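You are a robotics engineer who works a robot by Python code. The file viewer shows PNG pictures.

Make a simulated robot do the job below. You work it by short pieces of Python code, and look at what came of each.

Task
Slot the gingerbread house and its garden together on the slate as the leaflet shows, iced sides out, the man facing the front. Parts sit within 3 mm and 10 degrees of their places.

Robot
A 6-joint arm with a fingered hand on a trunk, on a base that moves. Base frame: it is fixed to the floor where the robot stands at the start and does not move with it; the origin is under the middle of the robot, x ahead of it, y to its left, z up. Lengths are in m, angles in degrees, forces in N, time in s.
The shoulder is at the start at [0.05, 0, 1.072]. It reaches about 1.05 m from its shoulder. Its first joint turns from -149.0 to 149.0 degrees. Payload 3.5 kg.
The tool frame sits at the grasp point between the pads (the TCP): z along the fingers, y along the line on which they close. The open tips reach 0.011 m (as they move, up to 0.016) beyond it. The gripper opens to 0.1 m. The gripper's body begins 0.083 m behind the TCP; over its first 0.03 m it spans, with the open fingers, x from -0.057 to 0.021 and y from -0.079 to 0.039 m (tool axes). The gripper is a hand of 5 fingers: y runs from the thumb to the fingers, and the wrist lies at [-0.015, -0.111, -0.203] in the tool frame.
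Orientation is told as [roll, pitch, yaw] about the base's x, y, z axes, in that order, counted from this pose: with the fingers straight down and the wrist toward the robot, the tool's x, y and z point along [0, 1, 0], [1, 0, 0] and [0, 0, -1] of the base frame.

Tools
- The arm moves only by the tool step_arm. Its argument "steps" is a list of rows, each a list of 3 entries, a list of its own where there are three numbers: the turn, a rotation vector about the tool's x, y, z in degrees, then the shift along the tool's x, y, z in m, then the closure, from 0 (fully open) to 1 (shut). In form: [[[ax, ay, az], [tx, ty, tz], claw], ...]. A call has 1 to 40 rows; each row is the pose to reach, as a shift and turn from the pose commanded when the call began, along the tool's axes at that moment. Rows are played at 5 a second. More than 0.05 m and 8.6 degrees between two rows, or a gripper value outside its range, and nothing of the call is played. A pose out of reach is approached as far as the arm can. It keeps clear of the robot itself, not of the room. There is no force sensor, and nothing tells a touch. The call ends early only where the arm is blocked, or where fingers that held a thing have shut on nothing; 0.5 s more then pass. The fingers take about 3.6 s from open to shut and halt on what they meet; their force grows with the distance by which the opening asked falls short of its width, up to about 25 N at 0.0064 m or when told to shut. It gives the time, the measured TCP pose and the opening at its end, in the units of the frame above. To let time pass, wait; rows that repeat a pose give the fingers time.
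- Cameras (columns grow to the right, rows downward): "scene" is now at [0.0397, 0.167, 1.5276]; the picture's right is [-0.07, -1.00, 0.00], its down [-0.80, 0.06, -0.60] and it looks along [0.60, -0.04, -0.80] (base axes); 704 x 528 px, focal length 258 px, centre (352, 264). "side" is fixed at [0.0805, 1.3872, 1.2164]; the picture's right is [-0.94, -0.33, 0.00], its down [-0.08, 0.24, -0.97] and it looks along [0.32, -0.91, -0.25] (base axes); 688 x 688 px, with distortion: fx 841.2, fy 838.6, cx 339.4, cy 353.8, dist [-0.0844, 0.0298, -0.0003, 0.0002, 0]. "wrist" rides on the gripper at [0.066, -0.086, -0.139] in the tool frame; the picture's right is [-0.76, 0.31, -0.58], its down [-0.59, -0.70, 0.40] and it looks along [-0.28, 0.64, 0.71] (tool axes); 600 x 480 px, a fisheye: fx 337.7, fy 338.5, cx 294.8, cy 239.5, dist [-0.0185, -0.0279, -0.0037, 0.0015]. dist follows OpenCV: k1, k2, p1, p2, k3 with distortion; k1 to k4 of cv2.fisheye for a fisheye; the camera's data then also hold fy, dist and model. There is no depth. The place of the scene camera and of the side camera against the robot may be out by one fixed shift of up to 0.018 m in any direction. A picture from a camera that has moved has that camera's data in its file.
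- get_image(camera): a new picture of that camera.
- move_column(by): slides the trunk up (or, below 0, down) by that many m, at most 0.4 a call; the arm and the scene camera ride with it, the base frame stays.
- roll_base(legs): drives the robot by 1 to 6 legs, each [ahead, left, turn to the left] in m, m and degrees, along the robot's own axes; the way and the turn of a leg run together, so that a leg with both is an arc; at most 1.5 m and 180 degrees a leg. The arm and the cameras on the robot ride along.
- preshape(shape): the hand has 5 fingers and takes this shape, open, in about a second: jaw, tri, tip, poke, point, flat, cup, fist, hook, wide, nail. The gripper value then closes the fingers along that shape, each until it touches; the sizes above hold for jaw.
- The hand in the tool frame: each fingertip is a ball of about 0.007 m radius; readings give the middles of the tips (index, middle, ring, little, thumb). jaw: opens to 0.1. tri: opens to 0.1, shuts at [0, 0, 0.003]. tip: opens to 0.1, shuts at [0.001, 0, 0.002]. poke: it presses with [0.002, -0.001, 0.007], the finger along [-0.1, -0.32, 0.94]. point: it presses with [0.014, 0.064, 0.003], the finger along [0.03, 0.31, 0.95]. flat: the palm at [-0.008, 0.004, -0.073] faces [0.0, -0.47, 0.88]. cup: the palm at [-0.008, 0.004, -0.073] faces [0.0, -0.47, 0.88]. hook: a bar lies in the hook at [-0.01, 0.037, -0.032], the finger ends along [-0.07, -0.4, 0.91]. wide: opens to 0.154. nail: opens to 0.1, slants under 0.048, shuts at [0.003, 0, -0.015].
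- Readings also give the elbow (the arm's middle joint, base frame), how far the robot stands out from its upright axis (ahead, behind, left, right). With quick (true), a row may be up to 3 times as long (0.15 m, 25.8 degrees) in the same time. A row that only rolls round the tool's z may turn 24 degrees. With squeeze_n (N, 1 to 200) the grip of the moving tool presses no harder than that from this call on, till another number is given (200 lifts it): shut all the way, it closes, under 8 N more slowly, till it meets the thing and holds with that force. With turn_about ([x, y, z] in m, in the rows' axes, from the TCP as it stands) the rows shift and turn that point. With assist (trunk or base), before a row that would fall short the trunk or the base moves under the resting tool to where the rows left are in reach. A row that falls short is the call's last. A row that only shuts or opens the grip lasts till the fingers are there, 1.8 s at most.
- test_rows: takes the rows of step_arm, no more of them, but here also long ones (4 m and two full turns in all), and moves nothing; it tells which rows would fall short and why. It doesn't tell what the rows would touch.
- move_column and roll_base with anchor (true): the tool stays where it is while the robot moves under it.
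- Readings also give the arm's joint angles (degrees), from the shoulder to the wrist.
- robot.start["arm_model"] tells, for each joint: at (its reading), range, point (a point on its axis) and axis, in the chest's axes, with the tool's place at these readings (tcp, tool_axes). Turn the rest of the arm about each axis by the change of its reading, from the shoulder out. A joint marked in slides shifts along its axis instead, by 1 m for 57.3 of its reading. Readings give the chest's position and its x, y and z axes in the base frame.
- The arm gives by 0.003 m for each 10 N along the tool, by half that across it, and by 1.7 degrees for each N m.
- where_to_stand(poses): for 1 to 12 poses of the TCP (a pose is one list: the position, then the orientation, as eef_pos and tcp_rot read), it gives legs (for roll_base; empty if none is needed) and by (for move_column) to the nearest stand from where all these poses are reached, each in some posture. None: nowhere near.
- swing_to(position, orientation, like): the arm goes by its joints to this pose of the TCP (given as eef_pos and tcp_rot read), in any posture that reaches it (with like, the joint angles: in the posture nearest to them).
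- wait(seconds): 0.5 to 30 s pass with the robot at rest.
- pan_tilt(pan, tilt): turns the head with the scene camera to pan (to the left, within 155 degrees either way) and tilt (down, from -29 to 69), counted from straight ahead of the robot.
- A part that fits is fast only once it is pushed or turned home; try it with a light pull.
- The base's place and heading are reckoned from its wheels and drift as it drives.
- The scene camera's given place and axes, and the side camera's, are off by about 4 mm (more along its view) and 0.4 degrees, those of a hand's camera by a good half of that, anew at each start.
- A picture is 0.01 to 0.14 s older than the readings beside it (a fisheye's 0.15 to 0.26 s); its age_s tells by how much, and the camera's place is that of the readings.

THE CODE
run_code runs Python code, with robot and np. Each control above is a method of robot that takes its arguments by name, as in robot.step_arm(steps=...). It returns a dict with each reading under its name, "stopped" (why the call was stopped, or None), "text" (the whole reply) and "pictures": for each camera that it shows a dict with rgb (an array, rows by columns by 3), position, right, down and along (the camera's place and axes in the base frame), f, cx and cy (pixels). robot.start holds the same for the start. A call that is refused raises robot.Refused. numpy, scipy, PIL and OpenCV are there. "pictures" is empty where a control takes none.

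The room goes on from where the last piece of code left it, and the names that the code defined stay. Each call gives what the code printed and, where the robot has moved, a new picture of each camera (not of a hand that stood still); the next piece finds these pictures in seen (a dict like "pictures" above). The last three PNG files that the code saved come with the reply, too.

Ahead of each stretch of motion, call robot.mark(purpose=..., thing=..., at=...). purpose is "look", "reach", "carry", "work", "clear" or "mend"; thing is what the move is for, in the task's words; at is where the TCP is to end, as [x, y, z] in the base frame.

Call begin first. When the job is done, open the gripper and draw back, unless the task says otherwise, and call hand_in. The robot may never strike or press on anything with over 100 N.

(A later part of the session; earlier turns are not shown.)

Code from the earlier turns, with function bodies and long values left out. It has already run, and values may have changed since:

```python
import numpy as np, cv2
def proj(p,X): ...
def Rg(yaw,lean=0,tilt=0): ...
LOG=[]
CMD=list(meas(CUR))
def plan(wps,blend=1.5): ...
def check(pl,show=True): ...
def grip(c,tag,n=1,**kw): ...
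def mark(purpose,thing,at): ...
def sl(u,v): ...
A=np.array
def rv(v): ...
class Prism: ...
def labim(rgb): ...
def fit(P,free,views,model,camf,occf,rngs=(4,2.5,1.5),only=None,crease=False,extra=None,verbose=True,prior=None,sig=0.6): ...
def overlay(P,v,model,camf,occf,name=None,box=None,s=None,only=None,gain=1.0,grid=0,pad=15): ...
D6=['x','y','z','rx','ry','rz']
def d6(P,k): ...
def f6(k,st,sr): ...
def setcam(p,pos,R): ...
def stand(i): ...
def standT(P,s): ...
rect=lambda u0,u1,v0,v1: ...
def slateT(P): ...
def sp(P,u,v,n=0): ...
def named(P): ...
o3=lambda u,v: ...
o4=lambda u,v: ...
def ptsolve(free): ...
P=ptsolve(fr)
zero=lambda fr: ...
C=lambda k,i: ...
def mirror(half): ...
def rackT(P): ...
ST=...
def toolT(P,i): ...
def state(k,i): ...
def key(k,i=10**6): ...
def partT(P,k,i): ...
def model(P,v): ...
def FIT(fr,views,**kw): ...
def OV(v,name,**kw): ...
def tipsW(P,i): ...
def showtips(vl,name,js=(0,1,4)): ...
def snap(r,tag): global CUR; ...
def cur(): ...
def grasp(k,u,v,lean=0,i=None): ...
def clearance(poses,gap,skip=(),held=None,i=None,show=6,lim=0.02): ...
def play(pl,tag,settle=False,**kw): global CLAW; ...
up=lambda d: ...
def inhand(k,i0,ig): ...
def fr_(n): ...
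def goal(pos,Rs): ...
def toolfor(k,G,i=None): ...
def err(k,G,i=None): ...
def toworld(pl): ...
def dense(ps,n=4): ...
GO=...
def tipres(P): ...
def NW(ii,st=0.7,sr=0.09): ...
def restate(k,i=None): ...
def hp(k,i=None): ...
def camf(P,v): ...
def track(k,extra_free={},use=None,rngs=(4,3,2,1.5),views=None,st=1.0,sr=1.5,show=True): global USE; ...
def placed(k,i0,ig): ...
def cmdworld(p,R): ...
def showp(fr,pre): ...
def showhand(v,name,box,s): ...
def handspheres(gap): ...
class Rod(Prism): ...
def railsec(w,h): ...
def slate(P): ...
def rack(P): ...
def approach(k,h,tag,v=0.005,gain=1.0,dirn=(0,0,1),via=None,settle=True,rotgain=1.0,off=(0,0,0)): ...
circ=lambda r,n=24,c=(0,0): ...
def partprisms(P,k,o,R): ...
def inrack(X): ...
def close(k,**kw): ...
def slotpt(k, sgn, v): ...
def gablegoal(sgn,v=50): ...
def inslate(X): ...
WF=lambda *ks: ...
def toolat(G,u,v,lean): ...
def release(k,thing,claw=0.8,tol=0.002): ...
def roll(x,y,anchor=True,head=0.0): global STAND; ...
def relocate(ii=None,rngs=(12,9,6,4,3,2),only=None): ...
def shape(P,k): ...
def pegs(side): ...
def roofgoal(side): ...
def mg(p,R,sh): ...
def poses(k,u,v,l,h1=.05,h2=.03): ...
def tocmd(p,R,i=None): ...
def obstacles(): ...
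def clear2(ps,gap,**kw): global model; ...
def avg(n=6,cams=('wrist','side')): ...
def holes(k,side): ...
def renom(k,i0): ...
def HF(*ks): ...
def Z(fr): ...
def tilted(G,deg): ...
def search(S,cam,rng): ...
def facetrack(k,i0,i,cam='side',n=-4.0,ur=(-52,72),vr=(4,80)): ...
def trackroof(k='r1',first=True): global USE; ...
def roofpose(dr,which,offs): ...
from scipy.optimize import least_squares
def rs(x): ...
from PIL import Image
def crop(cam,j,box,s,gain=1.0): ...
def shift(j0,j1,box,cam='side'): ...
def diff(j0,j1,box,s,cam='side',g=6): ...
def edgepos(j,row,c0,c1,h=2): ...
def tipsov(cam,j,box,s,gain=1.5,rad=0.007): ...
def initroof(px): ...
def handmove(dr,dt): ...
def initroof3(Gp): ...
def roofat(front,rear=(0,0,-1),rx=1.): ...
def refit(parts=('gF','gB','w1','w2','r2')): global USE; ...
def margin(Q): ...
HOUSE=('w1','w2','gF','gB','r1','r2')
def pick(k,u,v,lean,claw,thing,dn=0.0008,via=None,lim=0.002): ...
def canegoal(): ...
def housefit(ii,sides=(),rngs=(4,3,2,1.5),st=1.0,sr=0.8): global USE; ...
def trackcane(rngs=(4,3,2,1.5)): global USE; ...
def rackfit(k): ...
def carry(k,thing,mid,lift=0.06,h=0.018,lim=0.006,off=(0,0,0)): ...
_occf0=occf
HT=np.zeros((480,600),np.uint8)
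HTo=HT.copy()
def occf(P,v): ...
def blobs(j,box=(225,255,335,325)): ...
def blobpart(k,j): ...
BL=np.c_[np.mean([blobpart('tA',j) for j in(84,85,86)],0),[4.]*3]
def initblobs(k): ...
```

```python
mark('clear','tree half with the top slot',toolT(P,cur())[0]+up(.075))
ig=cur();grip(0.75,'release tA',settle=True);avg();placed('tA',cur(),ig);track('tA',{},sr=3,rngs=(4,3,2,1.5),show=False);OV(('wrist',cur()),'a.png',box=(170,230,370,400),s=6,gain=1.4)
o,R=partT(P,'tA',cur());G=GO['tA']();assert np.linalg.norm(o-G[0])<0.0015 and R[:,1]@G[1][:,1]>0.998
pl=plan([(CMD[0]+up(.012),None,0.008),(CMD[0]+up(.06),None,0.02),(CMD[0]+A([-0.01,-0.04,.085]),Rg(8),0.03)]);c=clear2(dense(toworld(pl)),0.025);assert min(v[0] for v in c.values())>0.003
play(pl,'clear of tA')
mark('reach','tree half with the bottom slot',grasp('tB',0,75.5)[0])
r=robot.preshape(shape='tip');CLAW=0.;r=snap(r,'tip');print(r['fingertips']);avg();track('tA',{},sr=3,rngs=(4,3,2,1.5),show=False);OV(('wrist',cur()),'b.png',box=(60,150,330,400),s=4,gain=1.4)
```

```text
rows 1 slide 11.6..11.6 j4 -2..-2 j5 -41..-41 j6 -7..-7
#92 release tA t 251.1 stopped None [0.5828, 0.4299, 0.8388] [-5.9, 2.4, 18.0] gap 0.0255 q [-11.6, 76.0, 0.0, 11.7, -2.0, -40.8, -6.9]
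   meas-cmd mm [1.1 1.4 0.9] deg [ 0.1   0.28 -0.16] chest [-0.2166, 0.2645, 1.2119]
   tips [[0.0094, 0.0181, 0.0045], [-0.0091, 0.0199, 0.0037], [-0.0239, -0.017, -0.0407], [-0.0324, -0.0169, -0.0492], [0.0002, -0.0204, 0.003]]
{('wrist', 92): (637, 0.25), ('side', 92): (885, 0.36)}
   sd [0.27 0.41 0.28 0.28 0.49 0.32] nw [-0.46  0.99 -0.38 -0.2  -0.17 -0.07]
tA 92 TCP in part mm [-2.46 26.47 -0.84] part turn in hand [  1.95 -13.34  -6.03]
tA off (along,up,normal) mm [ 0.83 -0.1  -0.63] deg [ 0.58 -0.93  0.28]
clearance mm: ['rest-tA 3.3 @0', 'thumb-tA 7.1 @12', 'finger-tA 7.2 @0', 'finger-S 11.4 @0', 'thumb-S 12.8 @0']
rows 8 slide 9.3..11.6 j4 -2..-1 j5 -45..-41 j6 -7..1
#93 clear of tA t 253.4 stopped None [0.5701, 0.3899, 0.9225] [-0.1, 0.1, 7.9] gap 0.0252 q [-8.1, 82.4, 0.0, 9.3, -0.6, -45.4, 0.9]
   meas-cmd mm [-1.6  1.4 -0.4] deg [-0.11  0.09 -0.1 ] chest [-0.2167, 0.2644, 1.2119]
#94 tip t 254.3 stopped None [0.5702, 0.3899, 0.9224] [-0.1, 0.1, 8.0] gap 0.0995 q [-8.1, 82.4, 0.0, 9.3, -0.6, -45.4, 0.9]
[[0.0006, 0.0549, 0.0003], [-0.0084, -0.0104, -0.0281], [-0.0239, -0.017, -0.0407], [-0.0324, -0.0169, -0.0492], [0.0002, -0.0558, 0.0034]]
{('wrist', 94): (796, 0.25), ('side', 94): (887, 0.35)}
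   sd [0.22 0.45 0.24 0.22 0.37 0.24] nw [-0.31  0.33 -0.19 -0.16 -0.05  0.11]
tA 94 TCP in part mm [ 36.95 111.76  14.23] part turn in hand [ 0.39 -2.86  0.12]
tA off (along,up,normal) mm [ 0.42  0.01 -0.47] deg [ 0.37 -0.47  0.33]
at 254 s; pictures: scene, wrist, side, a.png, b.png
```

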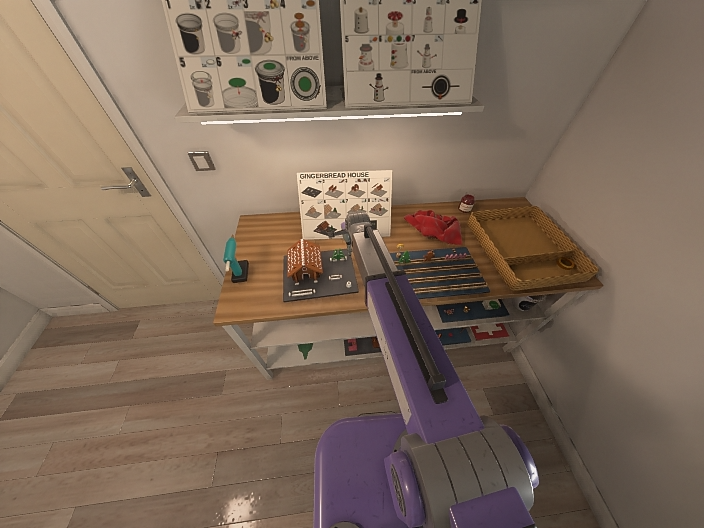

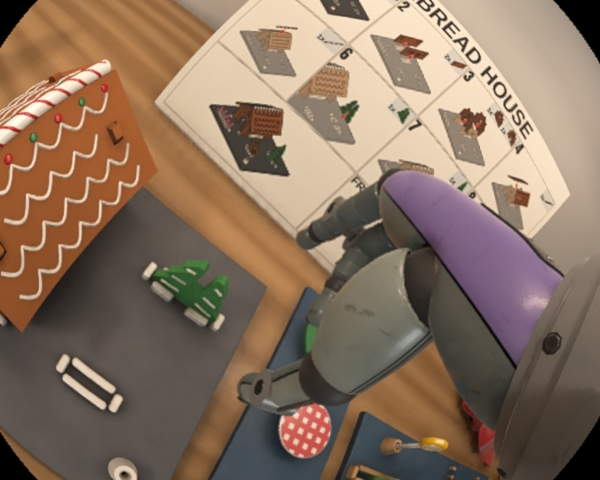

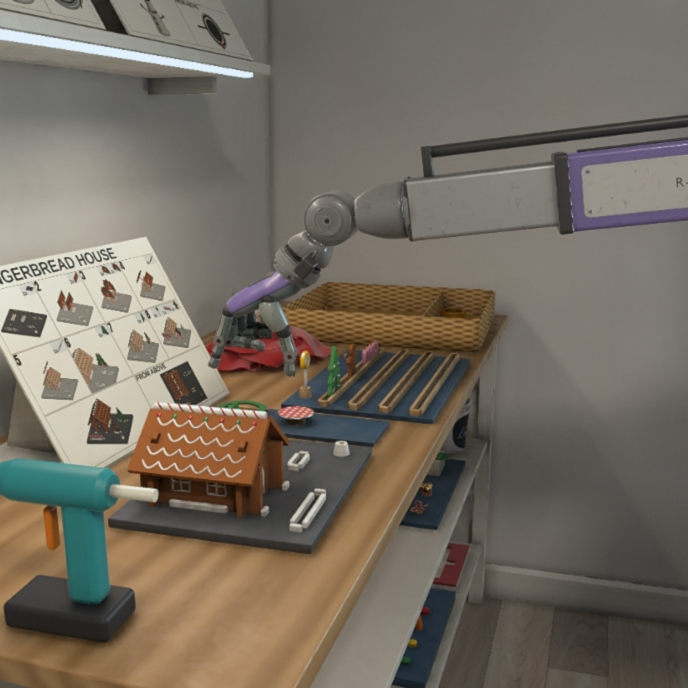

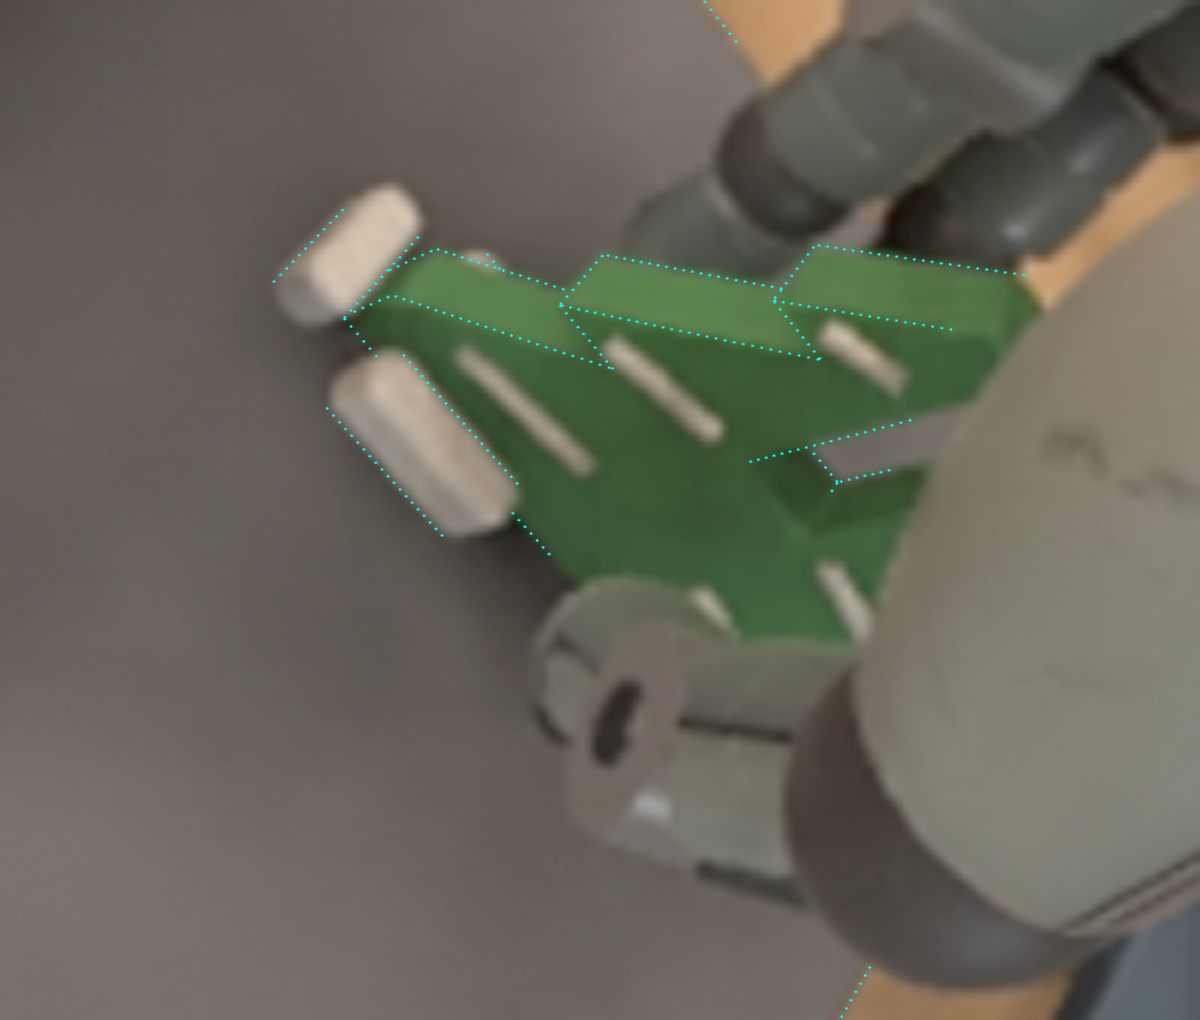

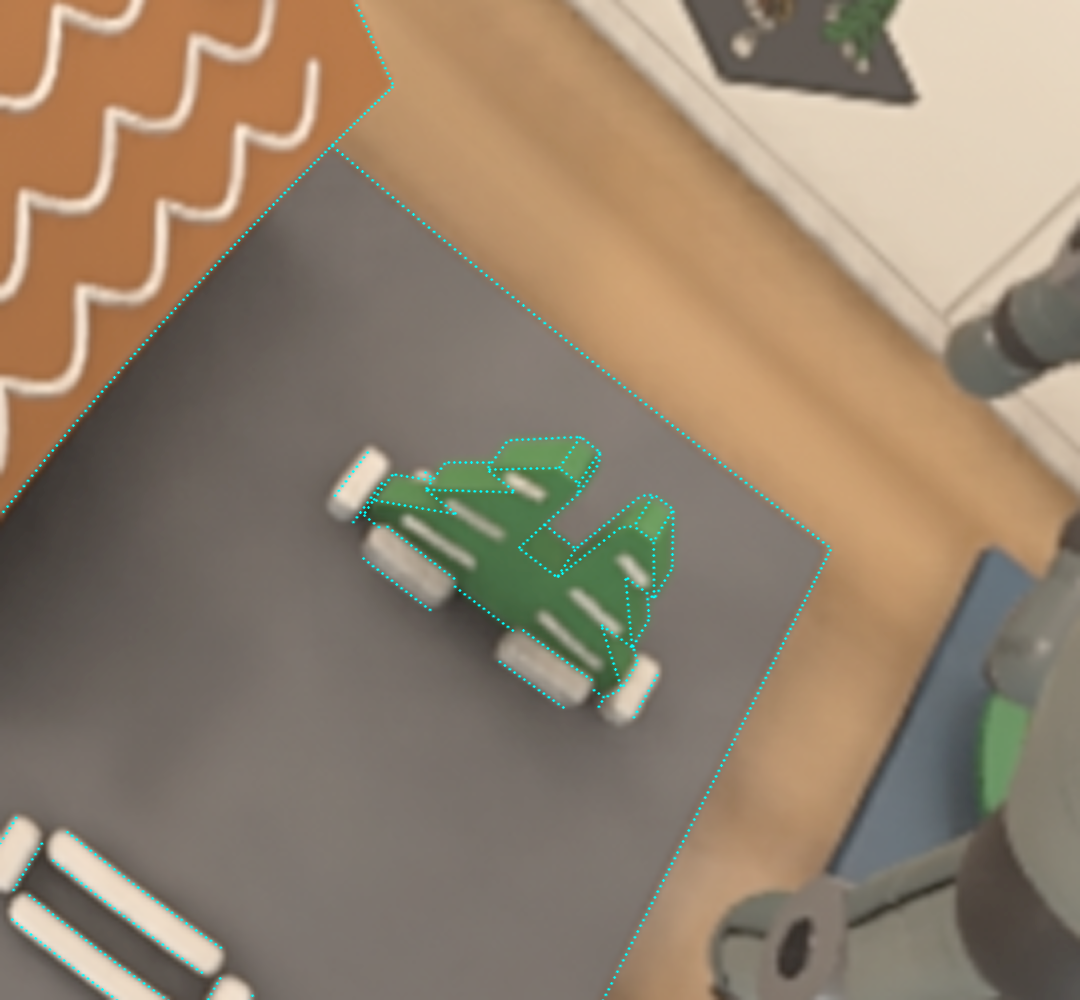

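```python
def handspheres(gap):
    d=(gap-0.0256)/2;S=[]
    def chain(pts):
        for a,b in zip(pts[:-1],pts[1:]):
            a,b=A(a),A(b);n=int(np.linalg.norm(a[:3]-b[:3])/0.004)+2
            S.extend(a+(b-a)*t for t in np.linspace(0,1,n))
    chain([(0,-.0198-d,.003,.008),(0.001,-.030-.8*d,-.015,.009),(0.003,-.0375-.3*d,-.046,.0115),(0.004,-.034-.15*d,-.066,.015),(0.005,-.029,-.09,.015)]);n1=len(S)
    chain([(.001,.0195+d,.003,.007),(.004,.030+.55*d,-.033,.0085),(.01,.029,-.08,.01)]);n2=len(S)
    chain([(-.0085,-.0105,-.028,.007),(-.009,.006,-.027,.008),(-.01,.03,-.038,.009),(-.01,.03,-.08,.011)])
    chain([(-.024,-.016,-.041,.007),(-.029,.018,-.04,.009),(-.029,.028,-.08,.011)]);chain([(-.033,-.016,-.048,.007),(-.046,.012,-.048,.009),(-.047,.022,-.082,.011)])
    for x in(.008,-.016,-.04): chain([(x,.025,-.085,.015),(x*.6-.006,-.05,-.125,.018)])
    chain([(-.015,-.065,-.14,.034),(-.015,-.09,-.175,.034)]);S.append(A([-.015,-.111,-.203,.052]));chain([(.069,-.093,-.147,.02),(.0,-.07,-.15,.015)])
    lab=A(['thumb']*n1+['finger']*(n2-n1)+['rest']*(len(S)-n2));return A(S),lab
pg,Rgp=grasp('tB',0,76.3,0);p,R=tocmd(pg+up(0.035),Rgp)
pl=plan([(p+A([0.004,0.06,0.025]),R,0.04,0.66),(p,R,0.025,0.78)],1.8);check(pl)
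for (pw,Rw),q in zip(toworld(pl),pl):
    if q[2]>0.5: c=clear2([(pw,Rw)],0.1*(1-q[2])+0.012,lim=0.03);assert all(v[0]>0.008 for v in c.values())
play(pl,'over tB',settle=True);avg();rackfit('tB');print(CUR['fingertips'])
```

```text
rows 16 slide 7.6..9.3 j4 -0..14 j5 -47..-45 j6 -23..0
clearance mm: []
clearance mm: []
clearance mm: []
clearance mm: []
clearance mm: []
clearance mm: ['thumb-tB 25.2 @0', 'finger-tB 27.3 @0']
clearance mm: ['thumb-tB 22.5 @0', 'finger-tB 23.5 @0']
rows 16 slide 7.6..9.3 j4 -0..14 j5 -47..-45 j6 -23..0
#95 over tB t 259.2 stopped None [0.5424, 0.1409, 0.9205] [0.2, -0.1, 3.1] gap 0.025 q [14.1, 81.9, 0.0, 8.2, 13.9, -46.9, -22.9]
   meas-cmd mm [-1.4  0.3  0.3] deg [-0.02  0.05  0.22] chest [-0.2168, 0.2638, 1.2118]
{('wrist', 95): (1742, 0.21)}
nw95.x=0.20(0.23)  nw95.y=0.38(0.10)  nw95.z=-0.73(0.14)  nw95.rx=0.04(0.02)  nw95.ry=-0.06(0.05)  nw95.rz=0.02(0.01)  tB@0.x=0.42(0.12)  tB@0.z=0.40(0.18)  tB@0.rx=0.16(0.18)  tB@0.ry=-0.19(0.30)
tB 95 TCP in part mm [  0.99 110.86  -0.43] part turn in hand [ 0.08 -0.38  0.24]
[[-0.0002, 0.0185, 0.003], [-0.0093, -0.0121, -0.0328], [-0.0239, -0.017, -0.0407], [-0.0324, -0.0169, -0.0492], [-0.0002, -0.0189, 0.0026]]
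at 259 s; pictures: scene, wrist, side, a.png
```

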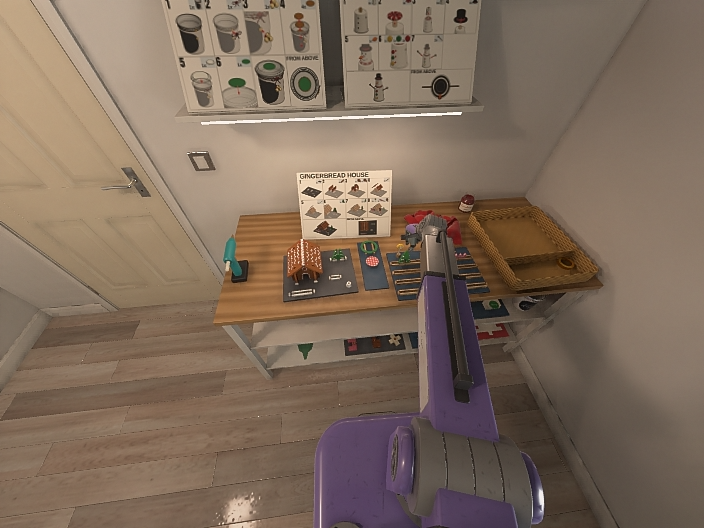

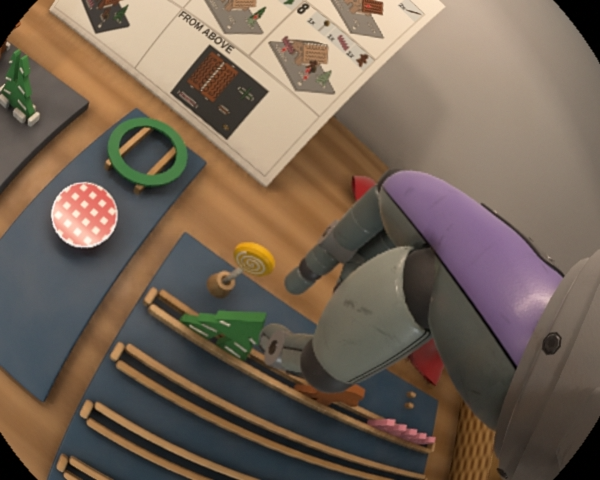

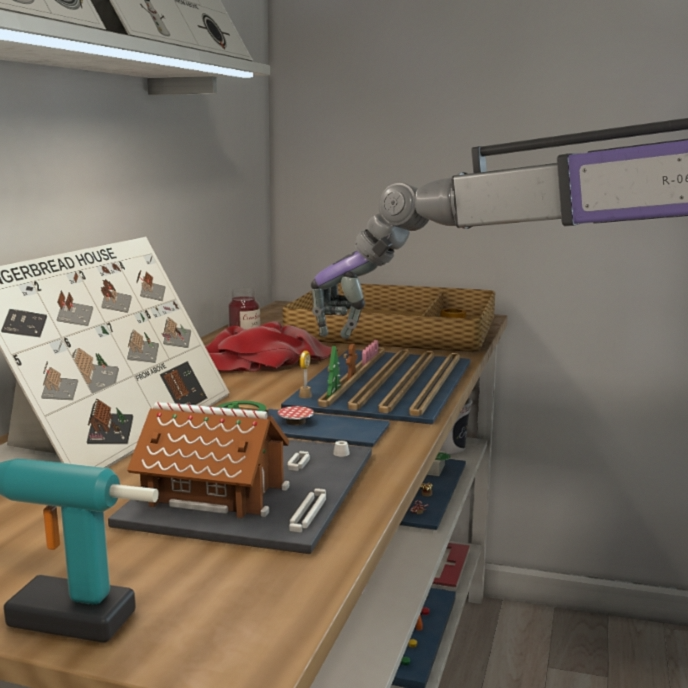

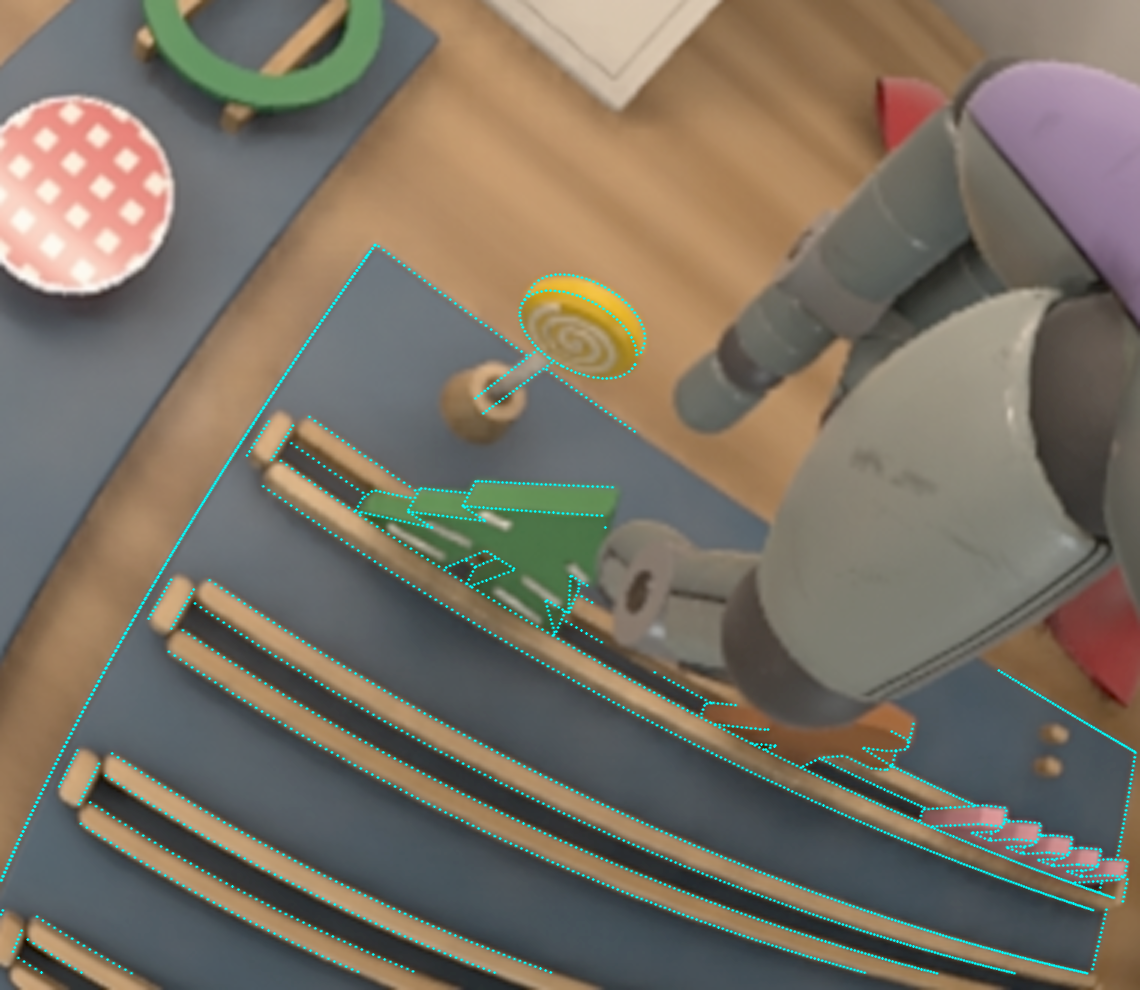

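```python
pick('tB',0.7,76.0,0,0.78,'tree half with the bottom slot',dn=-0.0003,via=up(.015))
OV(('wrist',cur()),'a.png',box=(170,220,370,390),s=6,gain=1.4);Image.fromarray(tipsov('side',cur(),(305,325,365,405),10,1.3)).save('b.png')
```

```text
clearance mm: ['thumb-tB 6.3 @5', 'finger-tB 6.5 @12', 'rest-tB 12.0 @12', 'finger-lol 17.2 @12']
rows 4 slide 8.2..8.4 j4 14..14 j5 -46..-43 j6 -23..-22
#96 at tB t 260.8 stopped None [0.5419, 0.1425, 0.8855] [0.1, 0.1, 2.6] gap 0.025 q [13.9, 78.7, 0.0, 8.5, 14.1, -43.7, -23.0]
   meas-cmd mm [-1.3  1.6  0.2] deg [0.11 0.34 0.1 ] chest [-0.2169, 0.2638, 1.2118]
{('wrist', 96): (1664, 0.23)}
tB 96 TCP in part mm [ 0.35 75.94  0.01] part turn in hand [0.18 0.14 0.23]
at 261 s; pictures: scene, wrist, side, a.png, b.png
```

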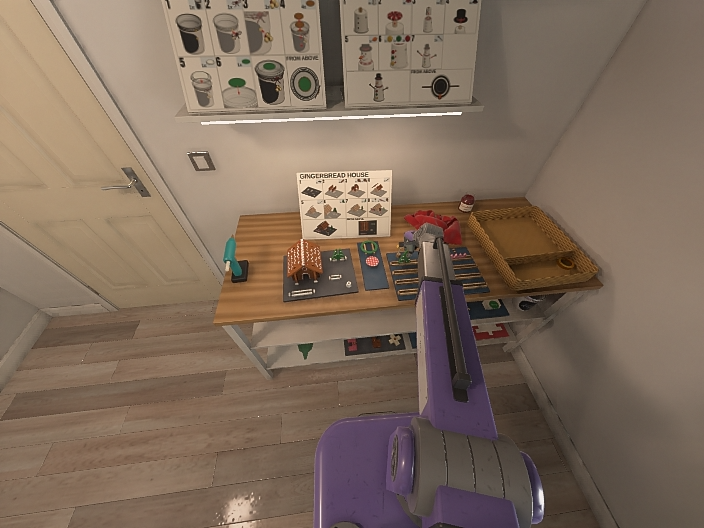

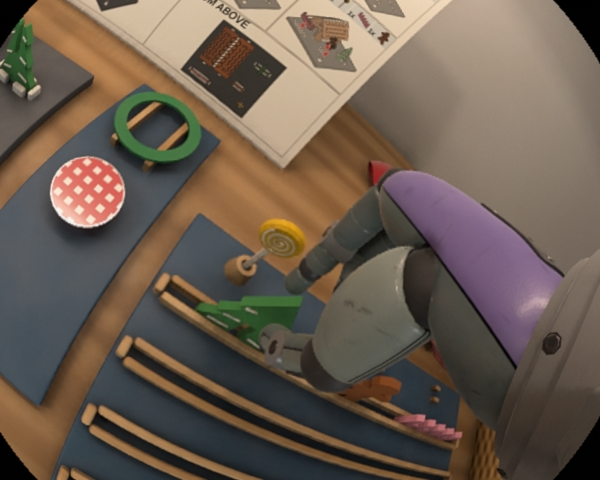

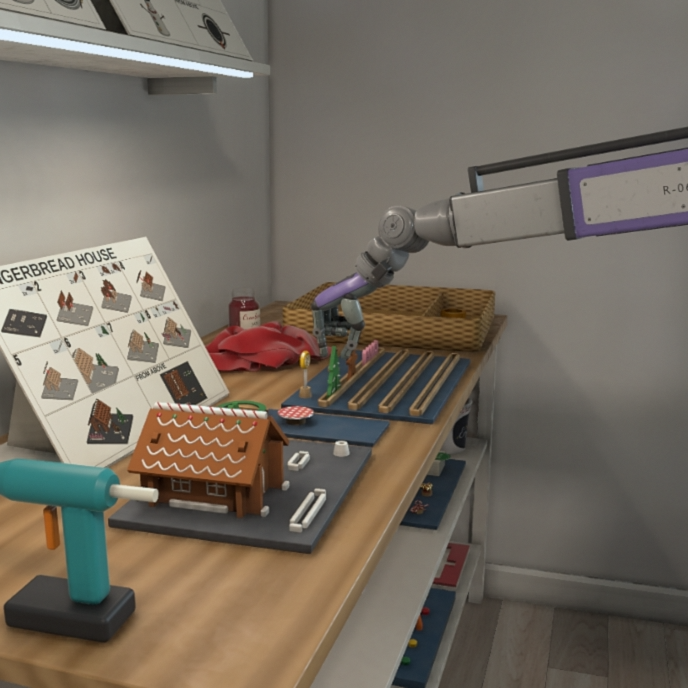

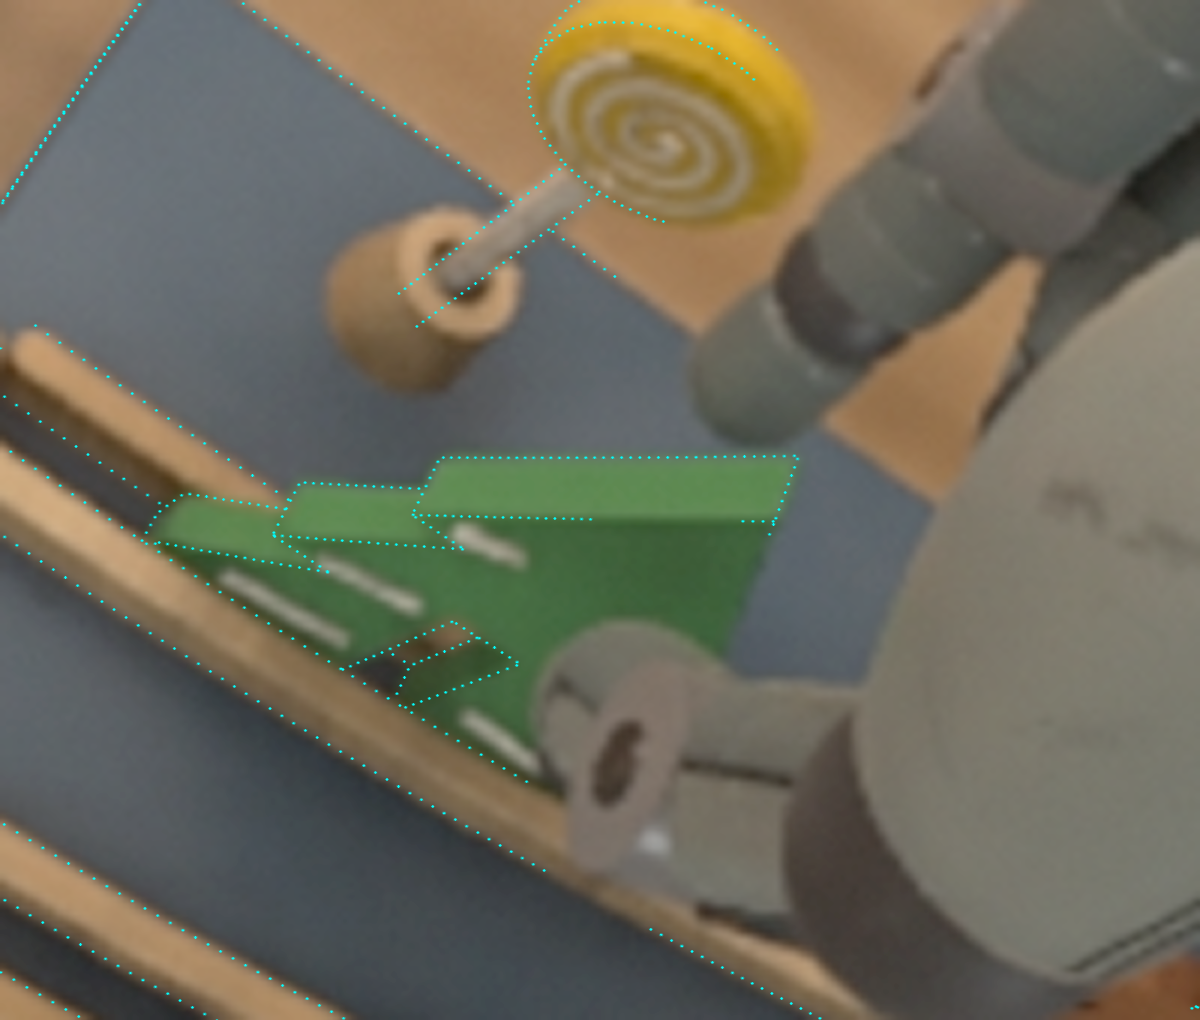

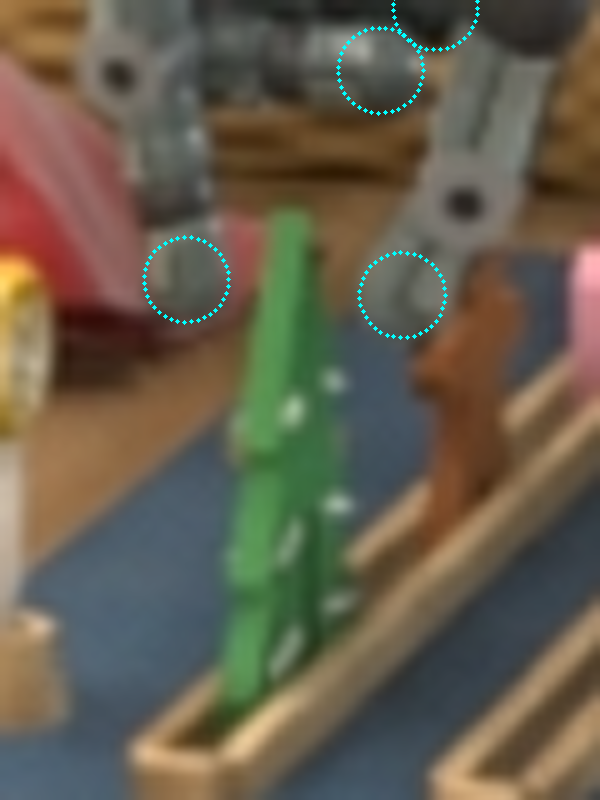

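```python
def occf(P,v):
    f=_occf0(P,v)
    if v[0]!='wrist': return f
    o,R=toolT(P,v[1]);M=HT if LOG[v[1]]['finger_gap']<0.011 else HTo
    def g(X,uv):
        L=(X-o)@R;near=(np.abs(L[:,1])<0.013)&(np.abs(L[:,0])<0.05)&(L[:,2]<0.09)&(LOG[v[1]]['finger_gap']<0.035)
        return np.where(near,M[np.round(uv[:,1]).astype(int),np.round(uv[:,0]).astype(int)]>0,f(X,uv))
    return g
r=grip(1.0,'grip tB',n=3,squeeze_n=8,settle=True);ig=cur();avg()
FIT(NW([ig],2,0.1),[('wrist',ig)],rngs=(5,3,2),crease=0.3,verbose='s',only=['K','man','fence','S']);inhand('tB',ig,ig)
FIT(f6(key('tB'),1,2),[('wrist',ig),('side',ig)],only=['tB'],rngs=(5,3,2),crease=0.5);hp('tB')
OV(('wrist',cur()),'a.png',box=(170,220,370,390),s=6,gain=1.4);Image.fromarray(tipsov('side',cur(),(305,325,365,405),10,1.3)).save('b.png')
```

```text
rows 3 slide 8.4..8.4 j4 14..14 j5 -43..-43 j6 -23..-23
#97 grip tB t 264.1 stopped None [0.5423, 0.1422, 0.886] [0.2, -0.3, 2.5] gap 0.0009 q [13.9, 78.6, 0.0, 8.5, 14.3, -43.2, -23.2]
   meas-cmd mm [-0.9  1.3  0.7] deg [ 0.22 -0.06 -0.  ] chest [-0.2169, 0.2638, 1.2118]
   tips [[0.0012, 0.0093, 0.0014], [-0.0083, -0.0134, -0.0387], [-0.023, -0.0196, -0.0536], [-0.0318, -0.0166, -0.0621], [0.0006, -0.0072, 0.0026]]
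{('wrist', 97): (1532, 0.22)}
{('wrist', 97): (136, 0.27), ('side', 97): (55, 0.18)}
tB@97.x=-0.52(0.17)  tB@97.y=0.64(0.35)  tB@97.z=-0.53(0.21)  tB@97.rx=-1.75(0.23)  tB@97.ry=-0.25(0.36)  tB@97.rz=0.06(0.17)
tB 97 TCP in part mm [ 0.71 75.34  1.81] part turn in hand [-1.94 -0.1   0.23]
at 264 s; pictures: scene, wrist, side, a.png, b.png
```

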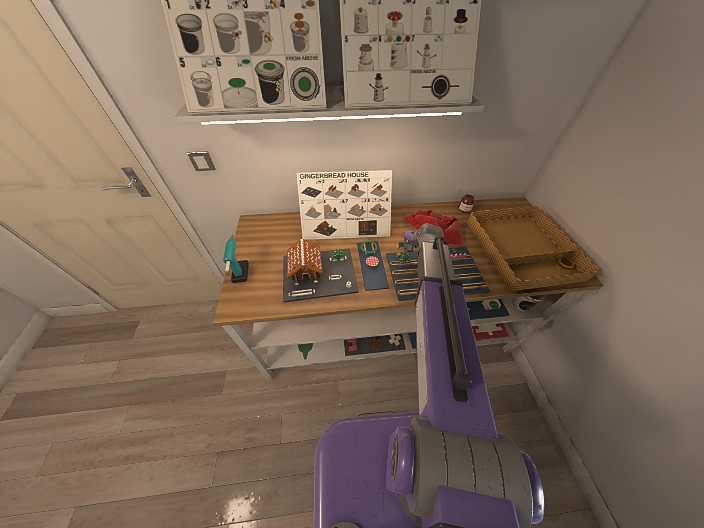

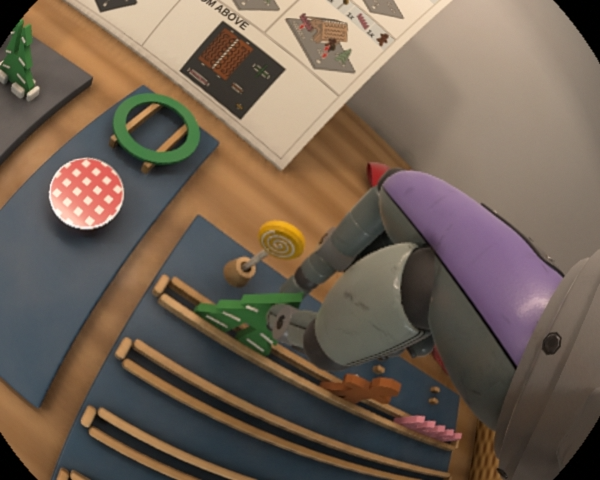

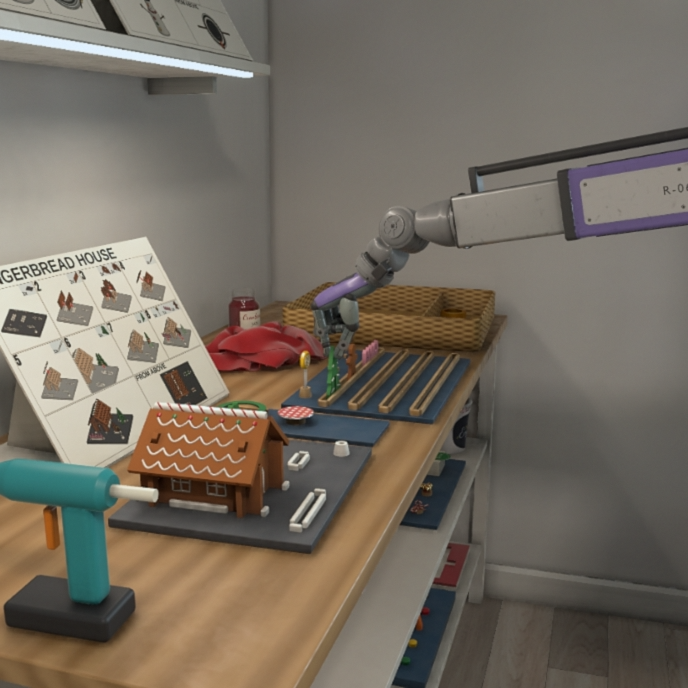

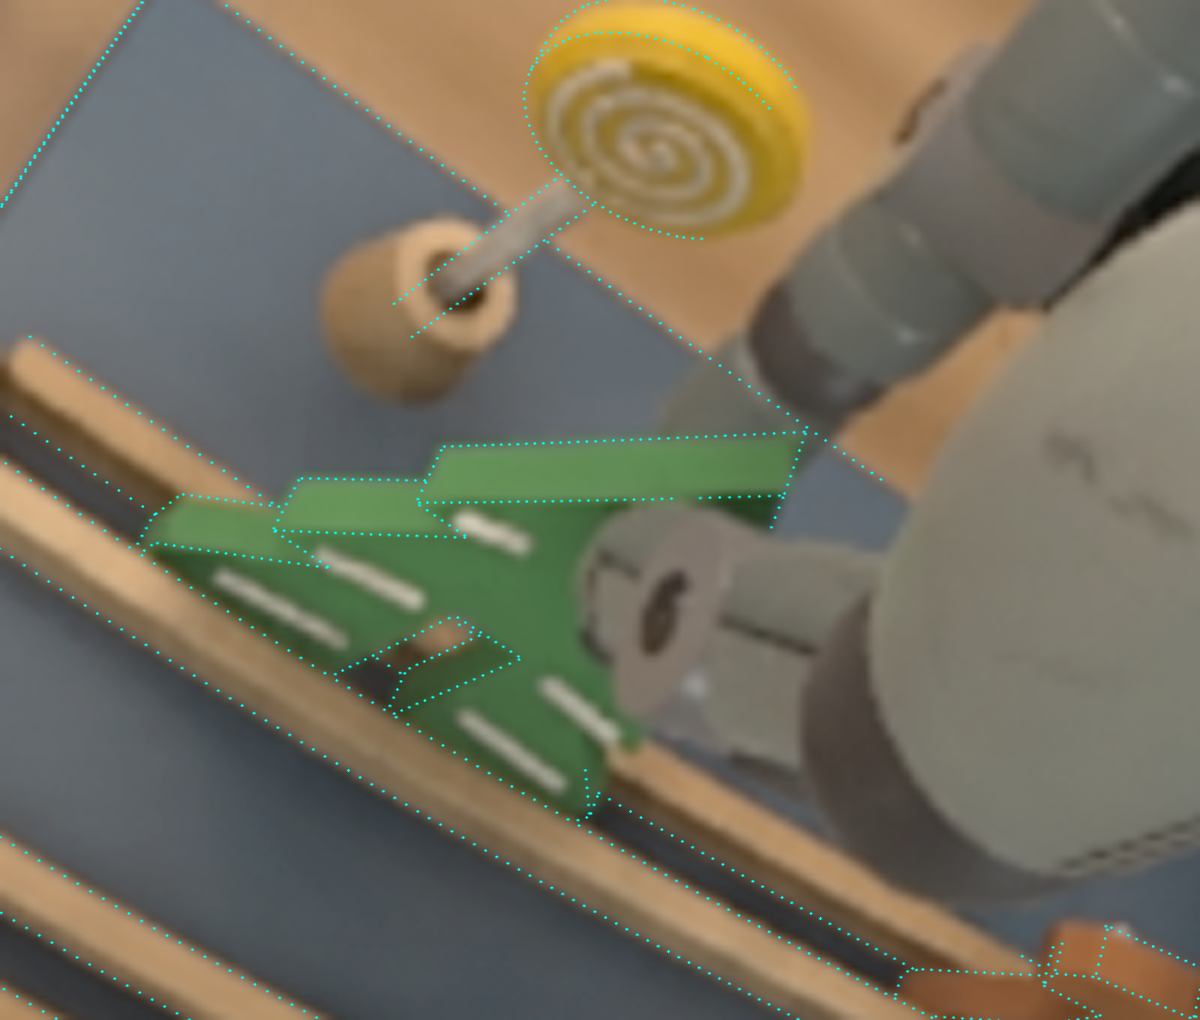

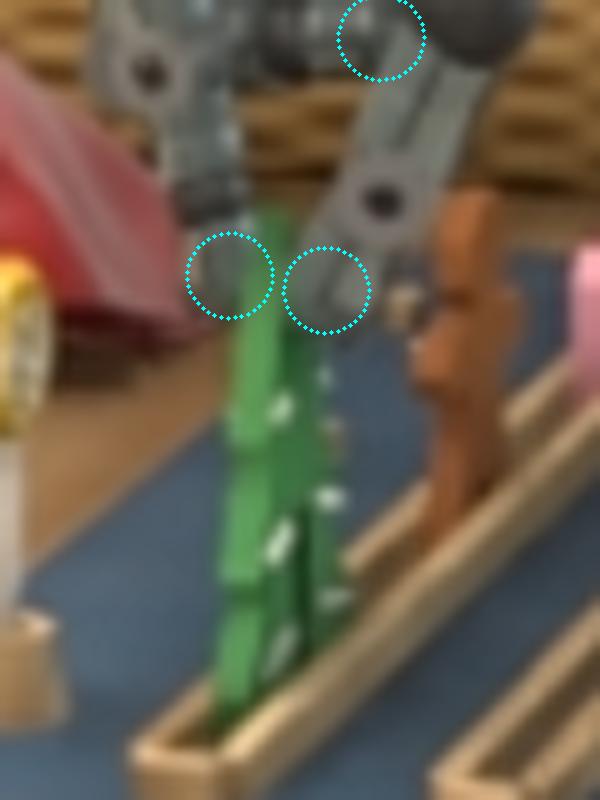

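```python
def tBgoal():
    o,R=partT(P,'tA',cur());t,Rs=slateT(P);c=o+R[:,1]*0.045;c=c-Rs[:,2]*((c-t)@Rs[:,2]-0.0003)
    return c,A([Rs[:,1],Rs[:,2],Rs[:,0]]).T
print(GO['tB']()[1],tBgoal()[1],GO['tB']()[0]-tBgoal()[0]);GO['tB']=tBgoal
carry('tB','tree half with the bottom slot',[],lift=0.07,h=0.076,off=(0,-0.04,-0.012))
track('tB',{},sr=6,rngs=(8,5,3,2));OV(('wrist',cur()),'a.png',box=(150,220,370,420),s=5,gain=1.4);OV(('side',cur()),'b.png',box=(190,300,280,410),s=9,gain=1.3)
```

```text
[[ 0.9959  0.      0.0901]
 [ 0.0901  0.     -0.9959]
 [ 0.      1.      0.    ]] [[ 0.9959  0.      0.0901]
 [ 0.0901  0.     -0.9959]
 [ 0.      1.      0.    ]] [-0.0002  0.0001  0.    ]
rows 22 slide 7.9..17.2 j4 13..39 j5 -91..-43 j6 -95..-22
clearance mm: ['part-tA 9.8 @72', 'part-lol 17.0 @17', 'part-K 26.5 @0']
clearance mm: ['thumb-tA -1.9 @0', 'finger-tA -0.8 @0']
rows 22 slide 7.9..17.2 j4 13..39 j5 -91..-43 j6 -95..-22
#98 tB over place t 269.4 stopped None [0.5817, 0.4263, 0.9626] [0.6, -1.7, 95.8] gap 0.0008 q [-3.0, 86.4, 0.0, 17.2, 38.7, -88.9, -93.7]
   meas-cmd mm [-0.7  1.2 -0.2] deg [-0.09  0.23  0.1 ] chest [-0.2179, 0.2651, 1.2126]
{('wrist', 98): (1169, 0.35), ('side', 98): (1009, 0.35)}
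   sd [0.11 0.16 0.11 0.13 0.22 0.15] nw [ 1.01 -0.09  0.76 -0.17 -0.04  0.08]
tB 98 TCP in part mm [ 1.03 75.41  1.45] part turn in hand [ 1.65  0.32 -0.2 ]
tB off (along,up,normal) mm [-1.34 76.94 -5.26] deg [ 3.14  0.49 -0.63]
at 269 s; pictures: scene, wrist, side, a.png, b.png
```

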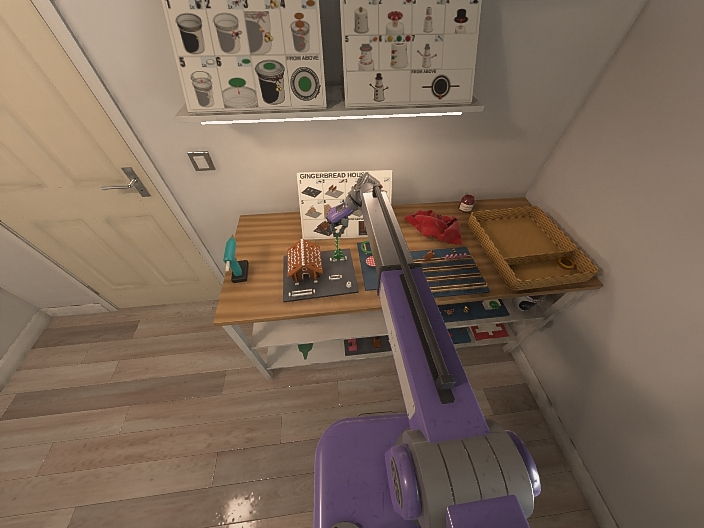

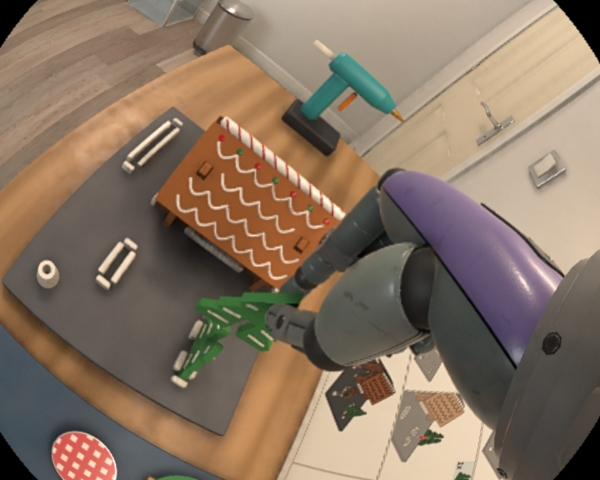

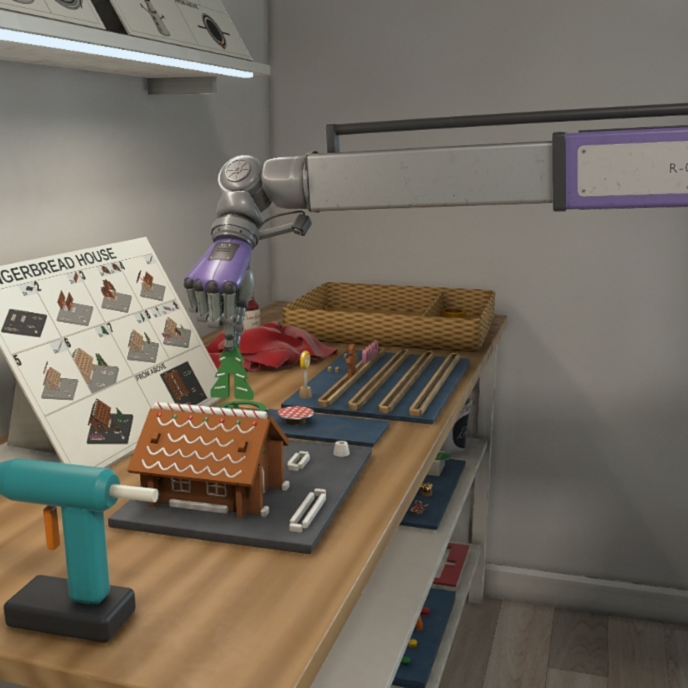

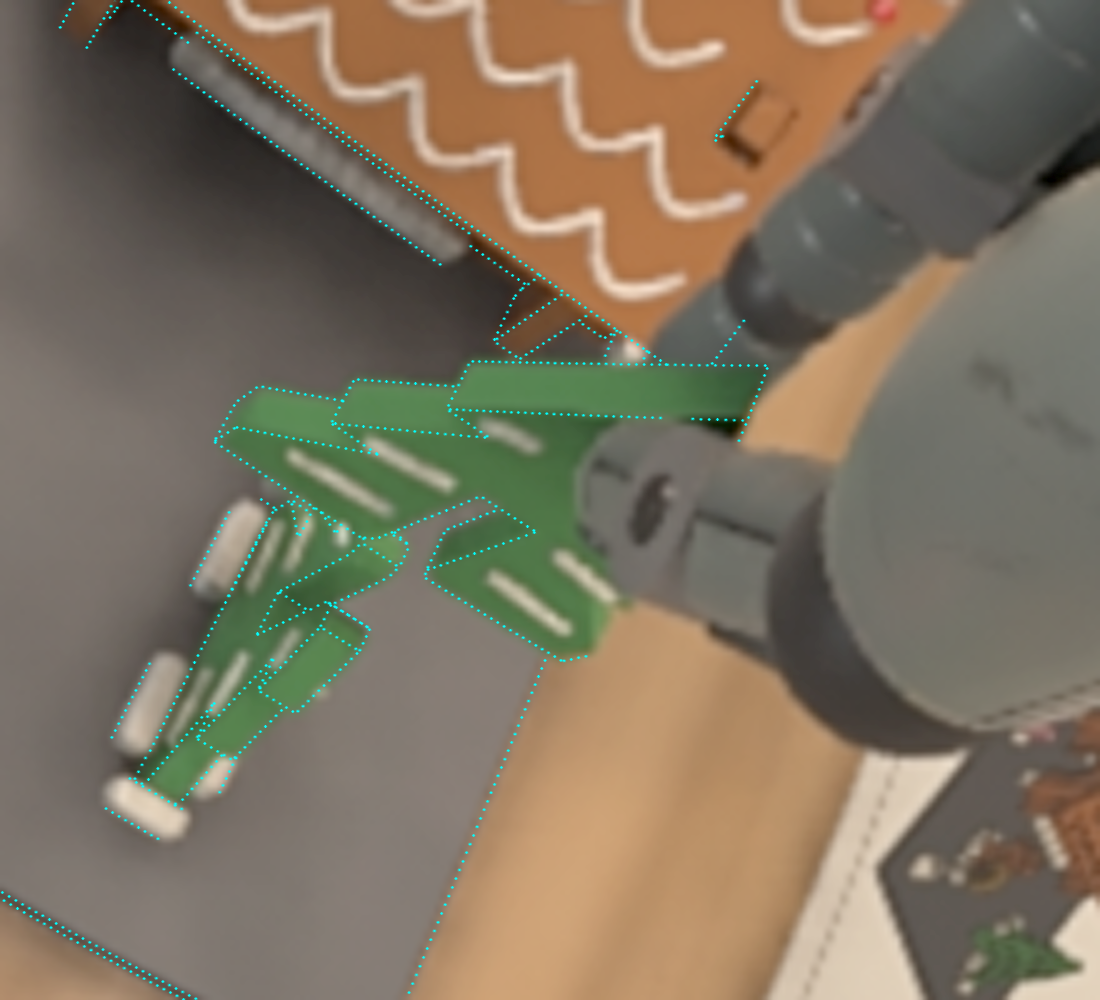

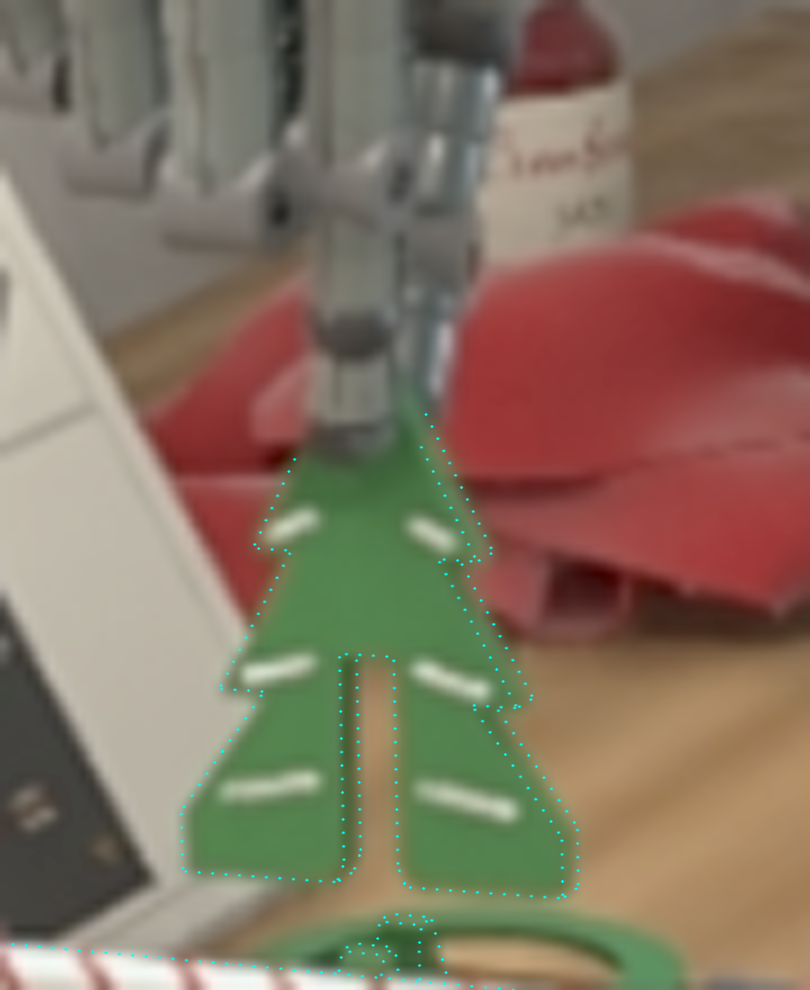

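```python
USE=['S','tA','tB','cane']+list(HOUSE);kk=key('tA')
FIT({**NW([94,98],1.5,0.1),kk+'.x':1,kk+'.z':1,kk+'.rx':1,kk+'.ry':1,kk+'.rz':0.5,kk+'.y':0.4},[('wrist',94),('wrist',98)],only=['S','tA'],rngs=(3,2,1.5),crease=0.4,verbose='s');err('tA',GO['tA']())
FIT(f6(key('tB'),3,6),[('wrist',98),('side',98)],only=['tB'],rngs=(3,2,1.5),crease=0.4,verbose='s');USE=None;err('tB',GO['tB']())
approach('tB',0.038,'tB above mesh',v=0.009,via=0.072);avg()
def trackB():
    track('tB',{},sr=3,rngs=(5,3,2,1.5),use=['S','tA','tB','cane','r1','r2'],show=False);OV(('wrist',cur()),'a.png',box=(170,250,340,400),s=7,gain=1.4);OV(('side',cur()),'b.png',box=(190,330,280,420),s=9,gain=1.3)
trackB()
```

```text
{('wrist', 94): (406, 0.2), ('wrist', 98): (685, 0.34)}
tA off (along,up,normal) mm [ 0.66 -0.18 -0.38] deg [ 0.16 -0.19  0.16]
{('wrist', 98): (147, 0.23), ('side', 98): (86, 0.22)}
tB off (along,up,normal) mm [-1.21 76.76 -5.32] deg [ 3.41  0.58 -0.82]
rows 8 slide 17.0..17.2 j4 35..38 j5 -89..-85 j6 -95..-93
#99 tB above mesh t 271.9 stopped None [0.582, 0.426, 0.9237] [-0.7, 1.7, 94.9] gap 0.0008 q [-3.8, 84.0, 0.0, 17.1, 35.5, -85.0, -94.5]
   meas-cmd mm [-0.6  1.8 -0.5] deg [-0.03 -0.24 -0.19] chest [-0.2179, 0.2652, 1.2126]
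{('wrist', 99): (1135, 0.37), ('side', 99): (812, 0.34)}
   sd [0.17 0.22 0.12 0.13 0.24 0.19] nw [-0.74  1.04 -0.1  -0.07  0.03  0.18]
tB 99 TCP in part mm [ 0.7  75.49  1.6 ] part turn in hand [1.61 1.49 0.1 ]
tB off (along,up,normal) mm [ 1.18 36.77 -0.59] deg [-0.26  1.03  0.62]
at 272 s; pictures: scene, wrist, side, a.png, b.png
```

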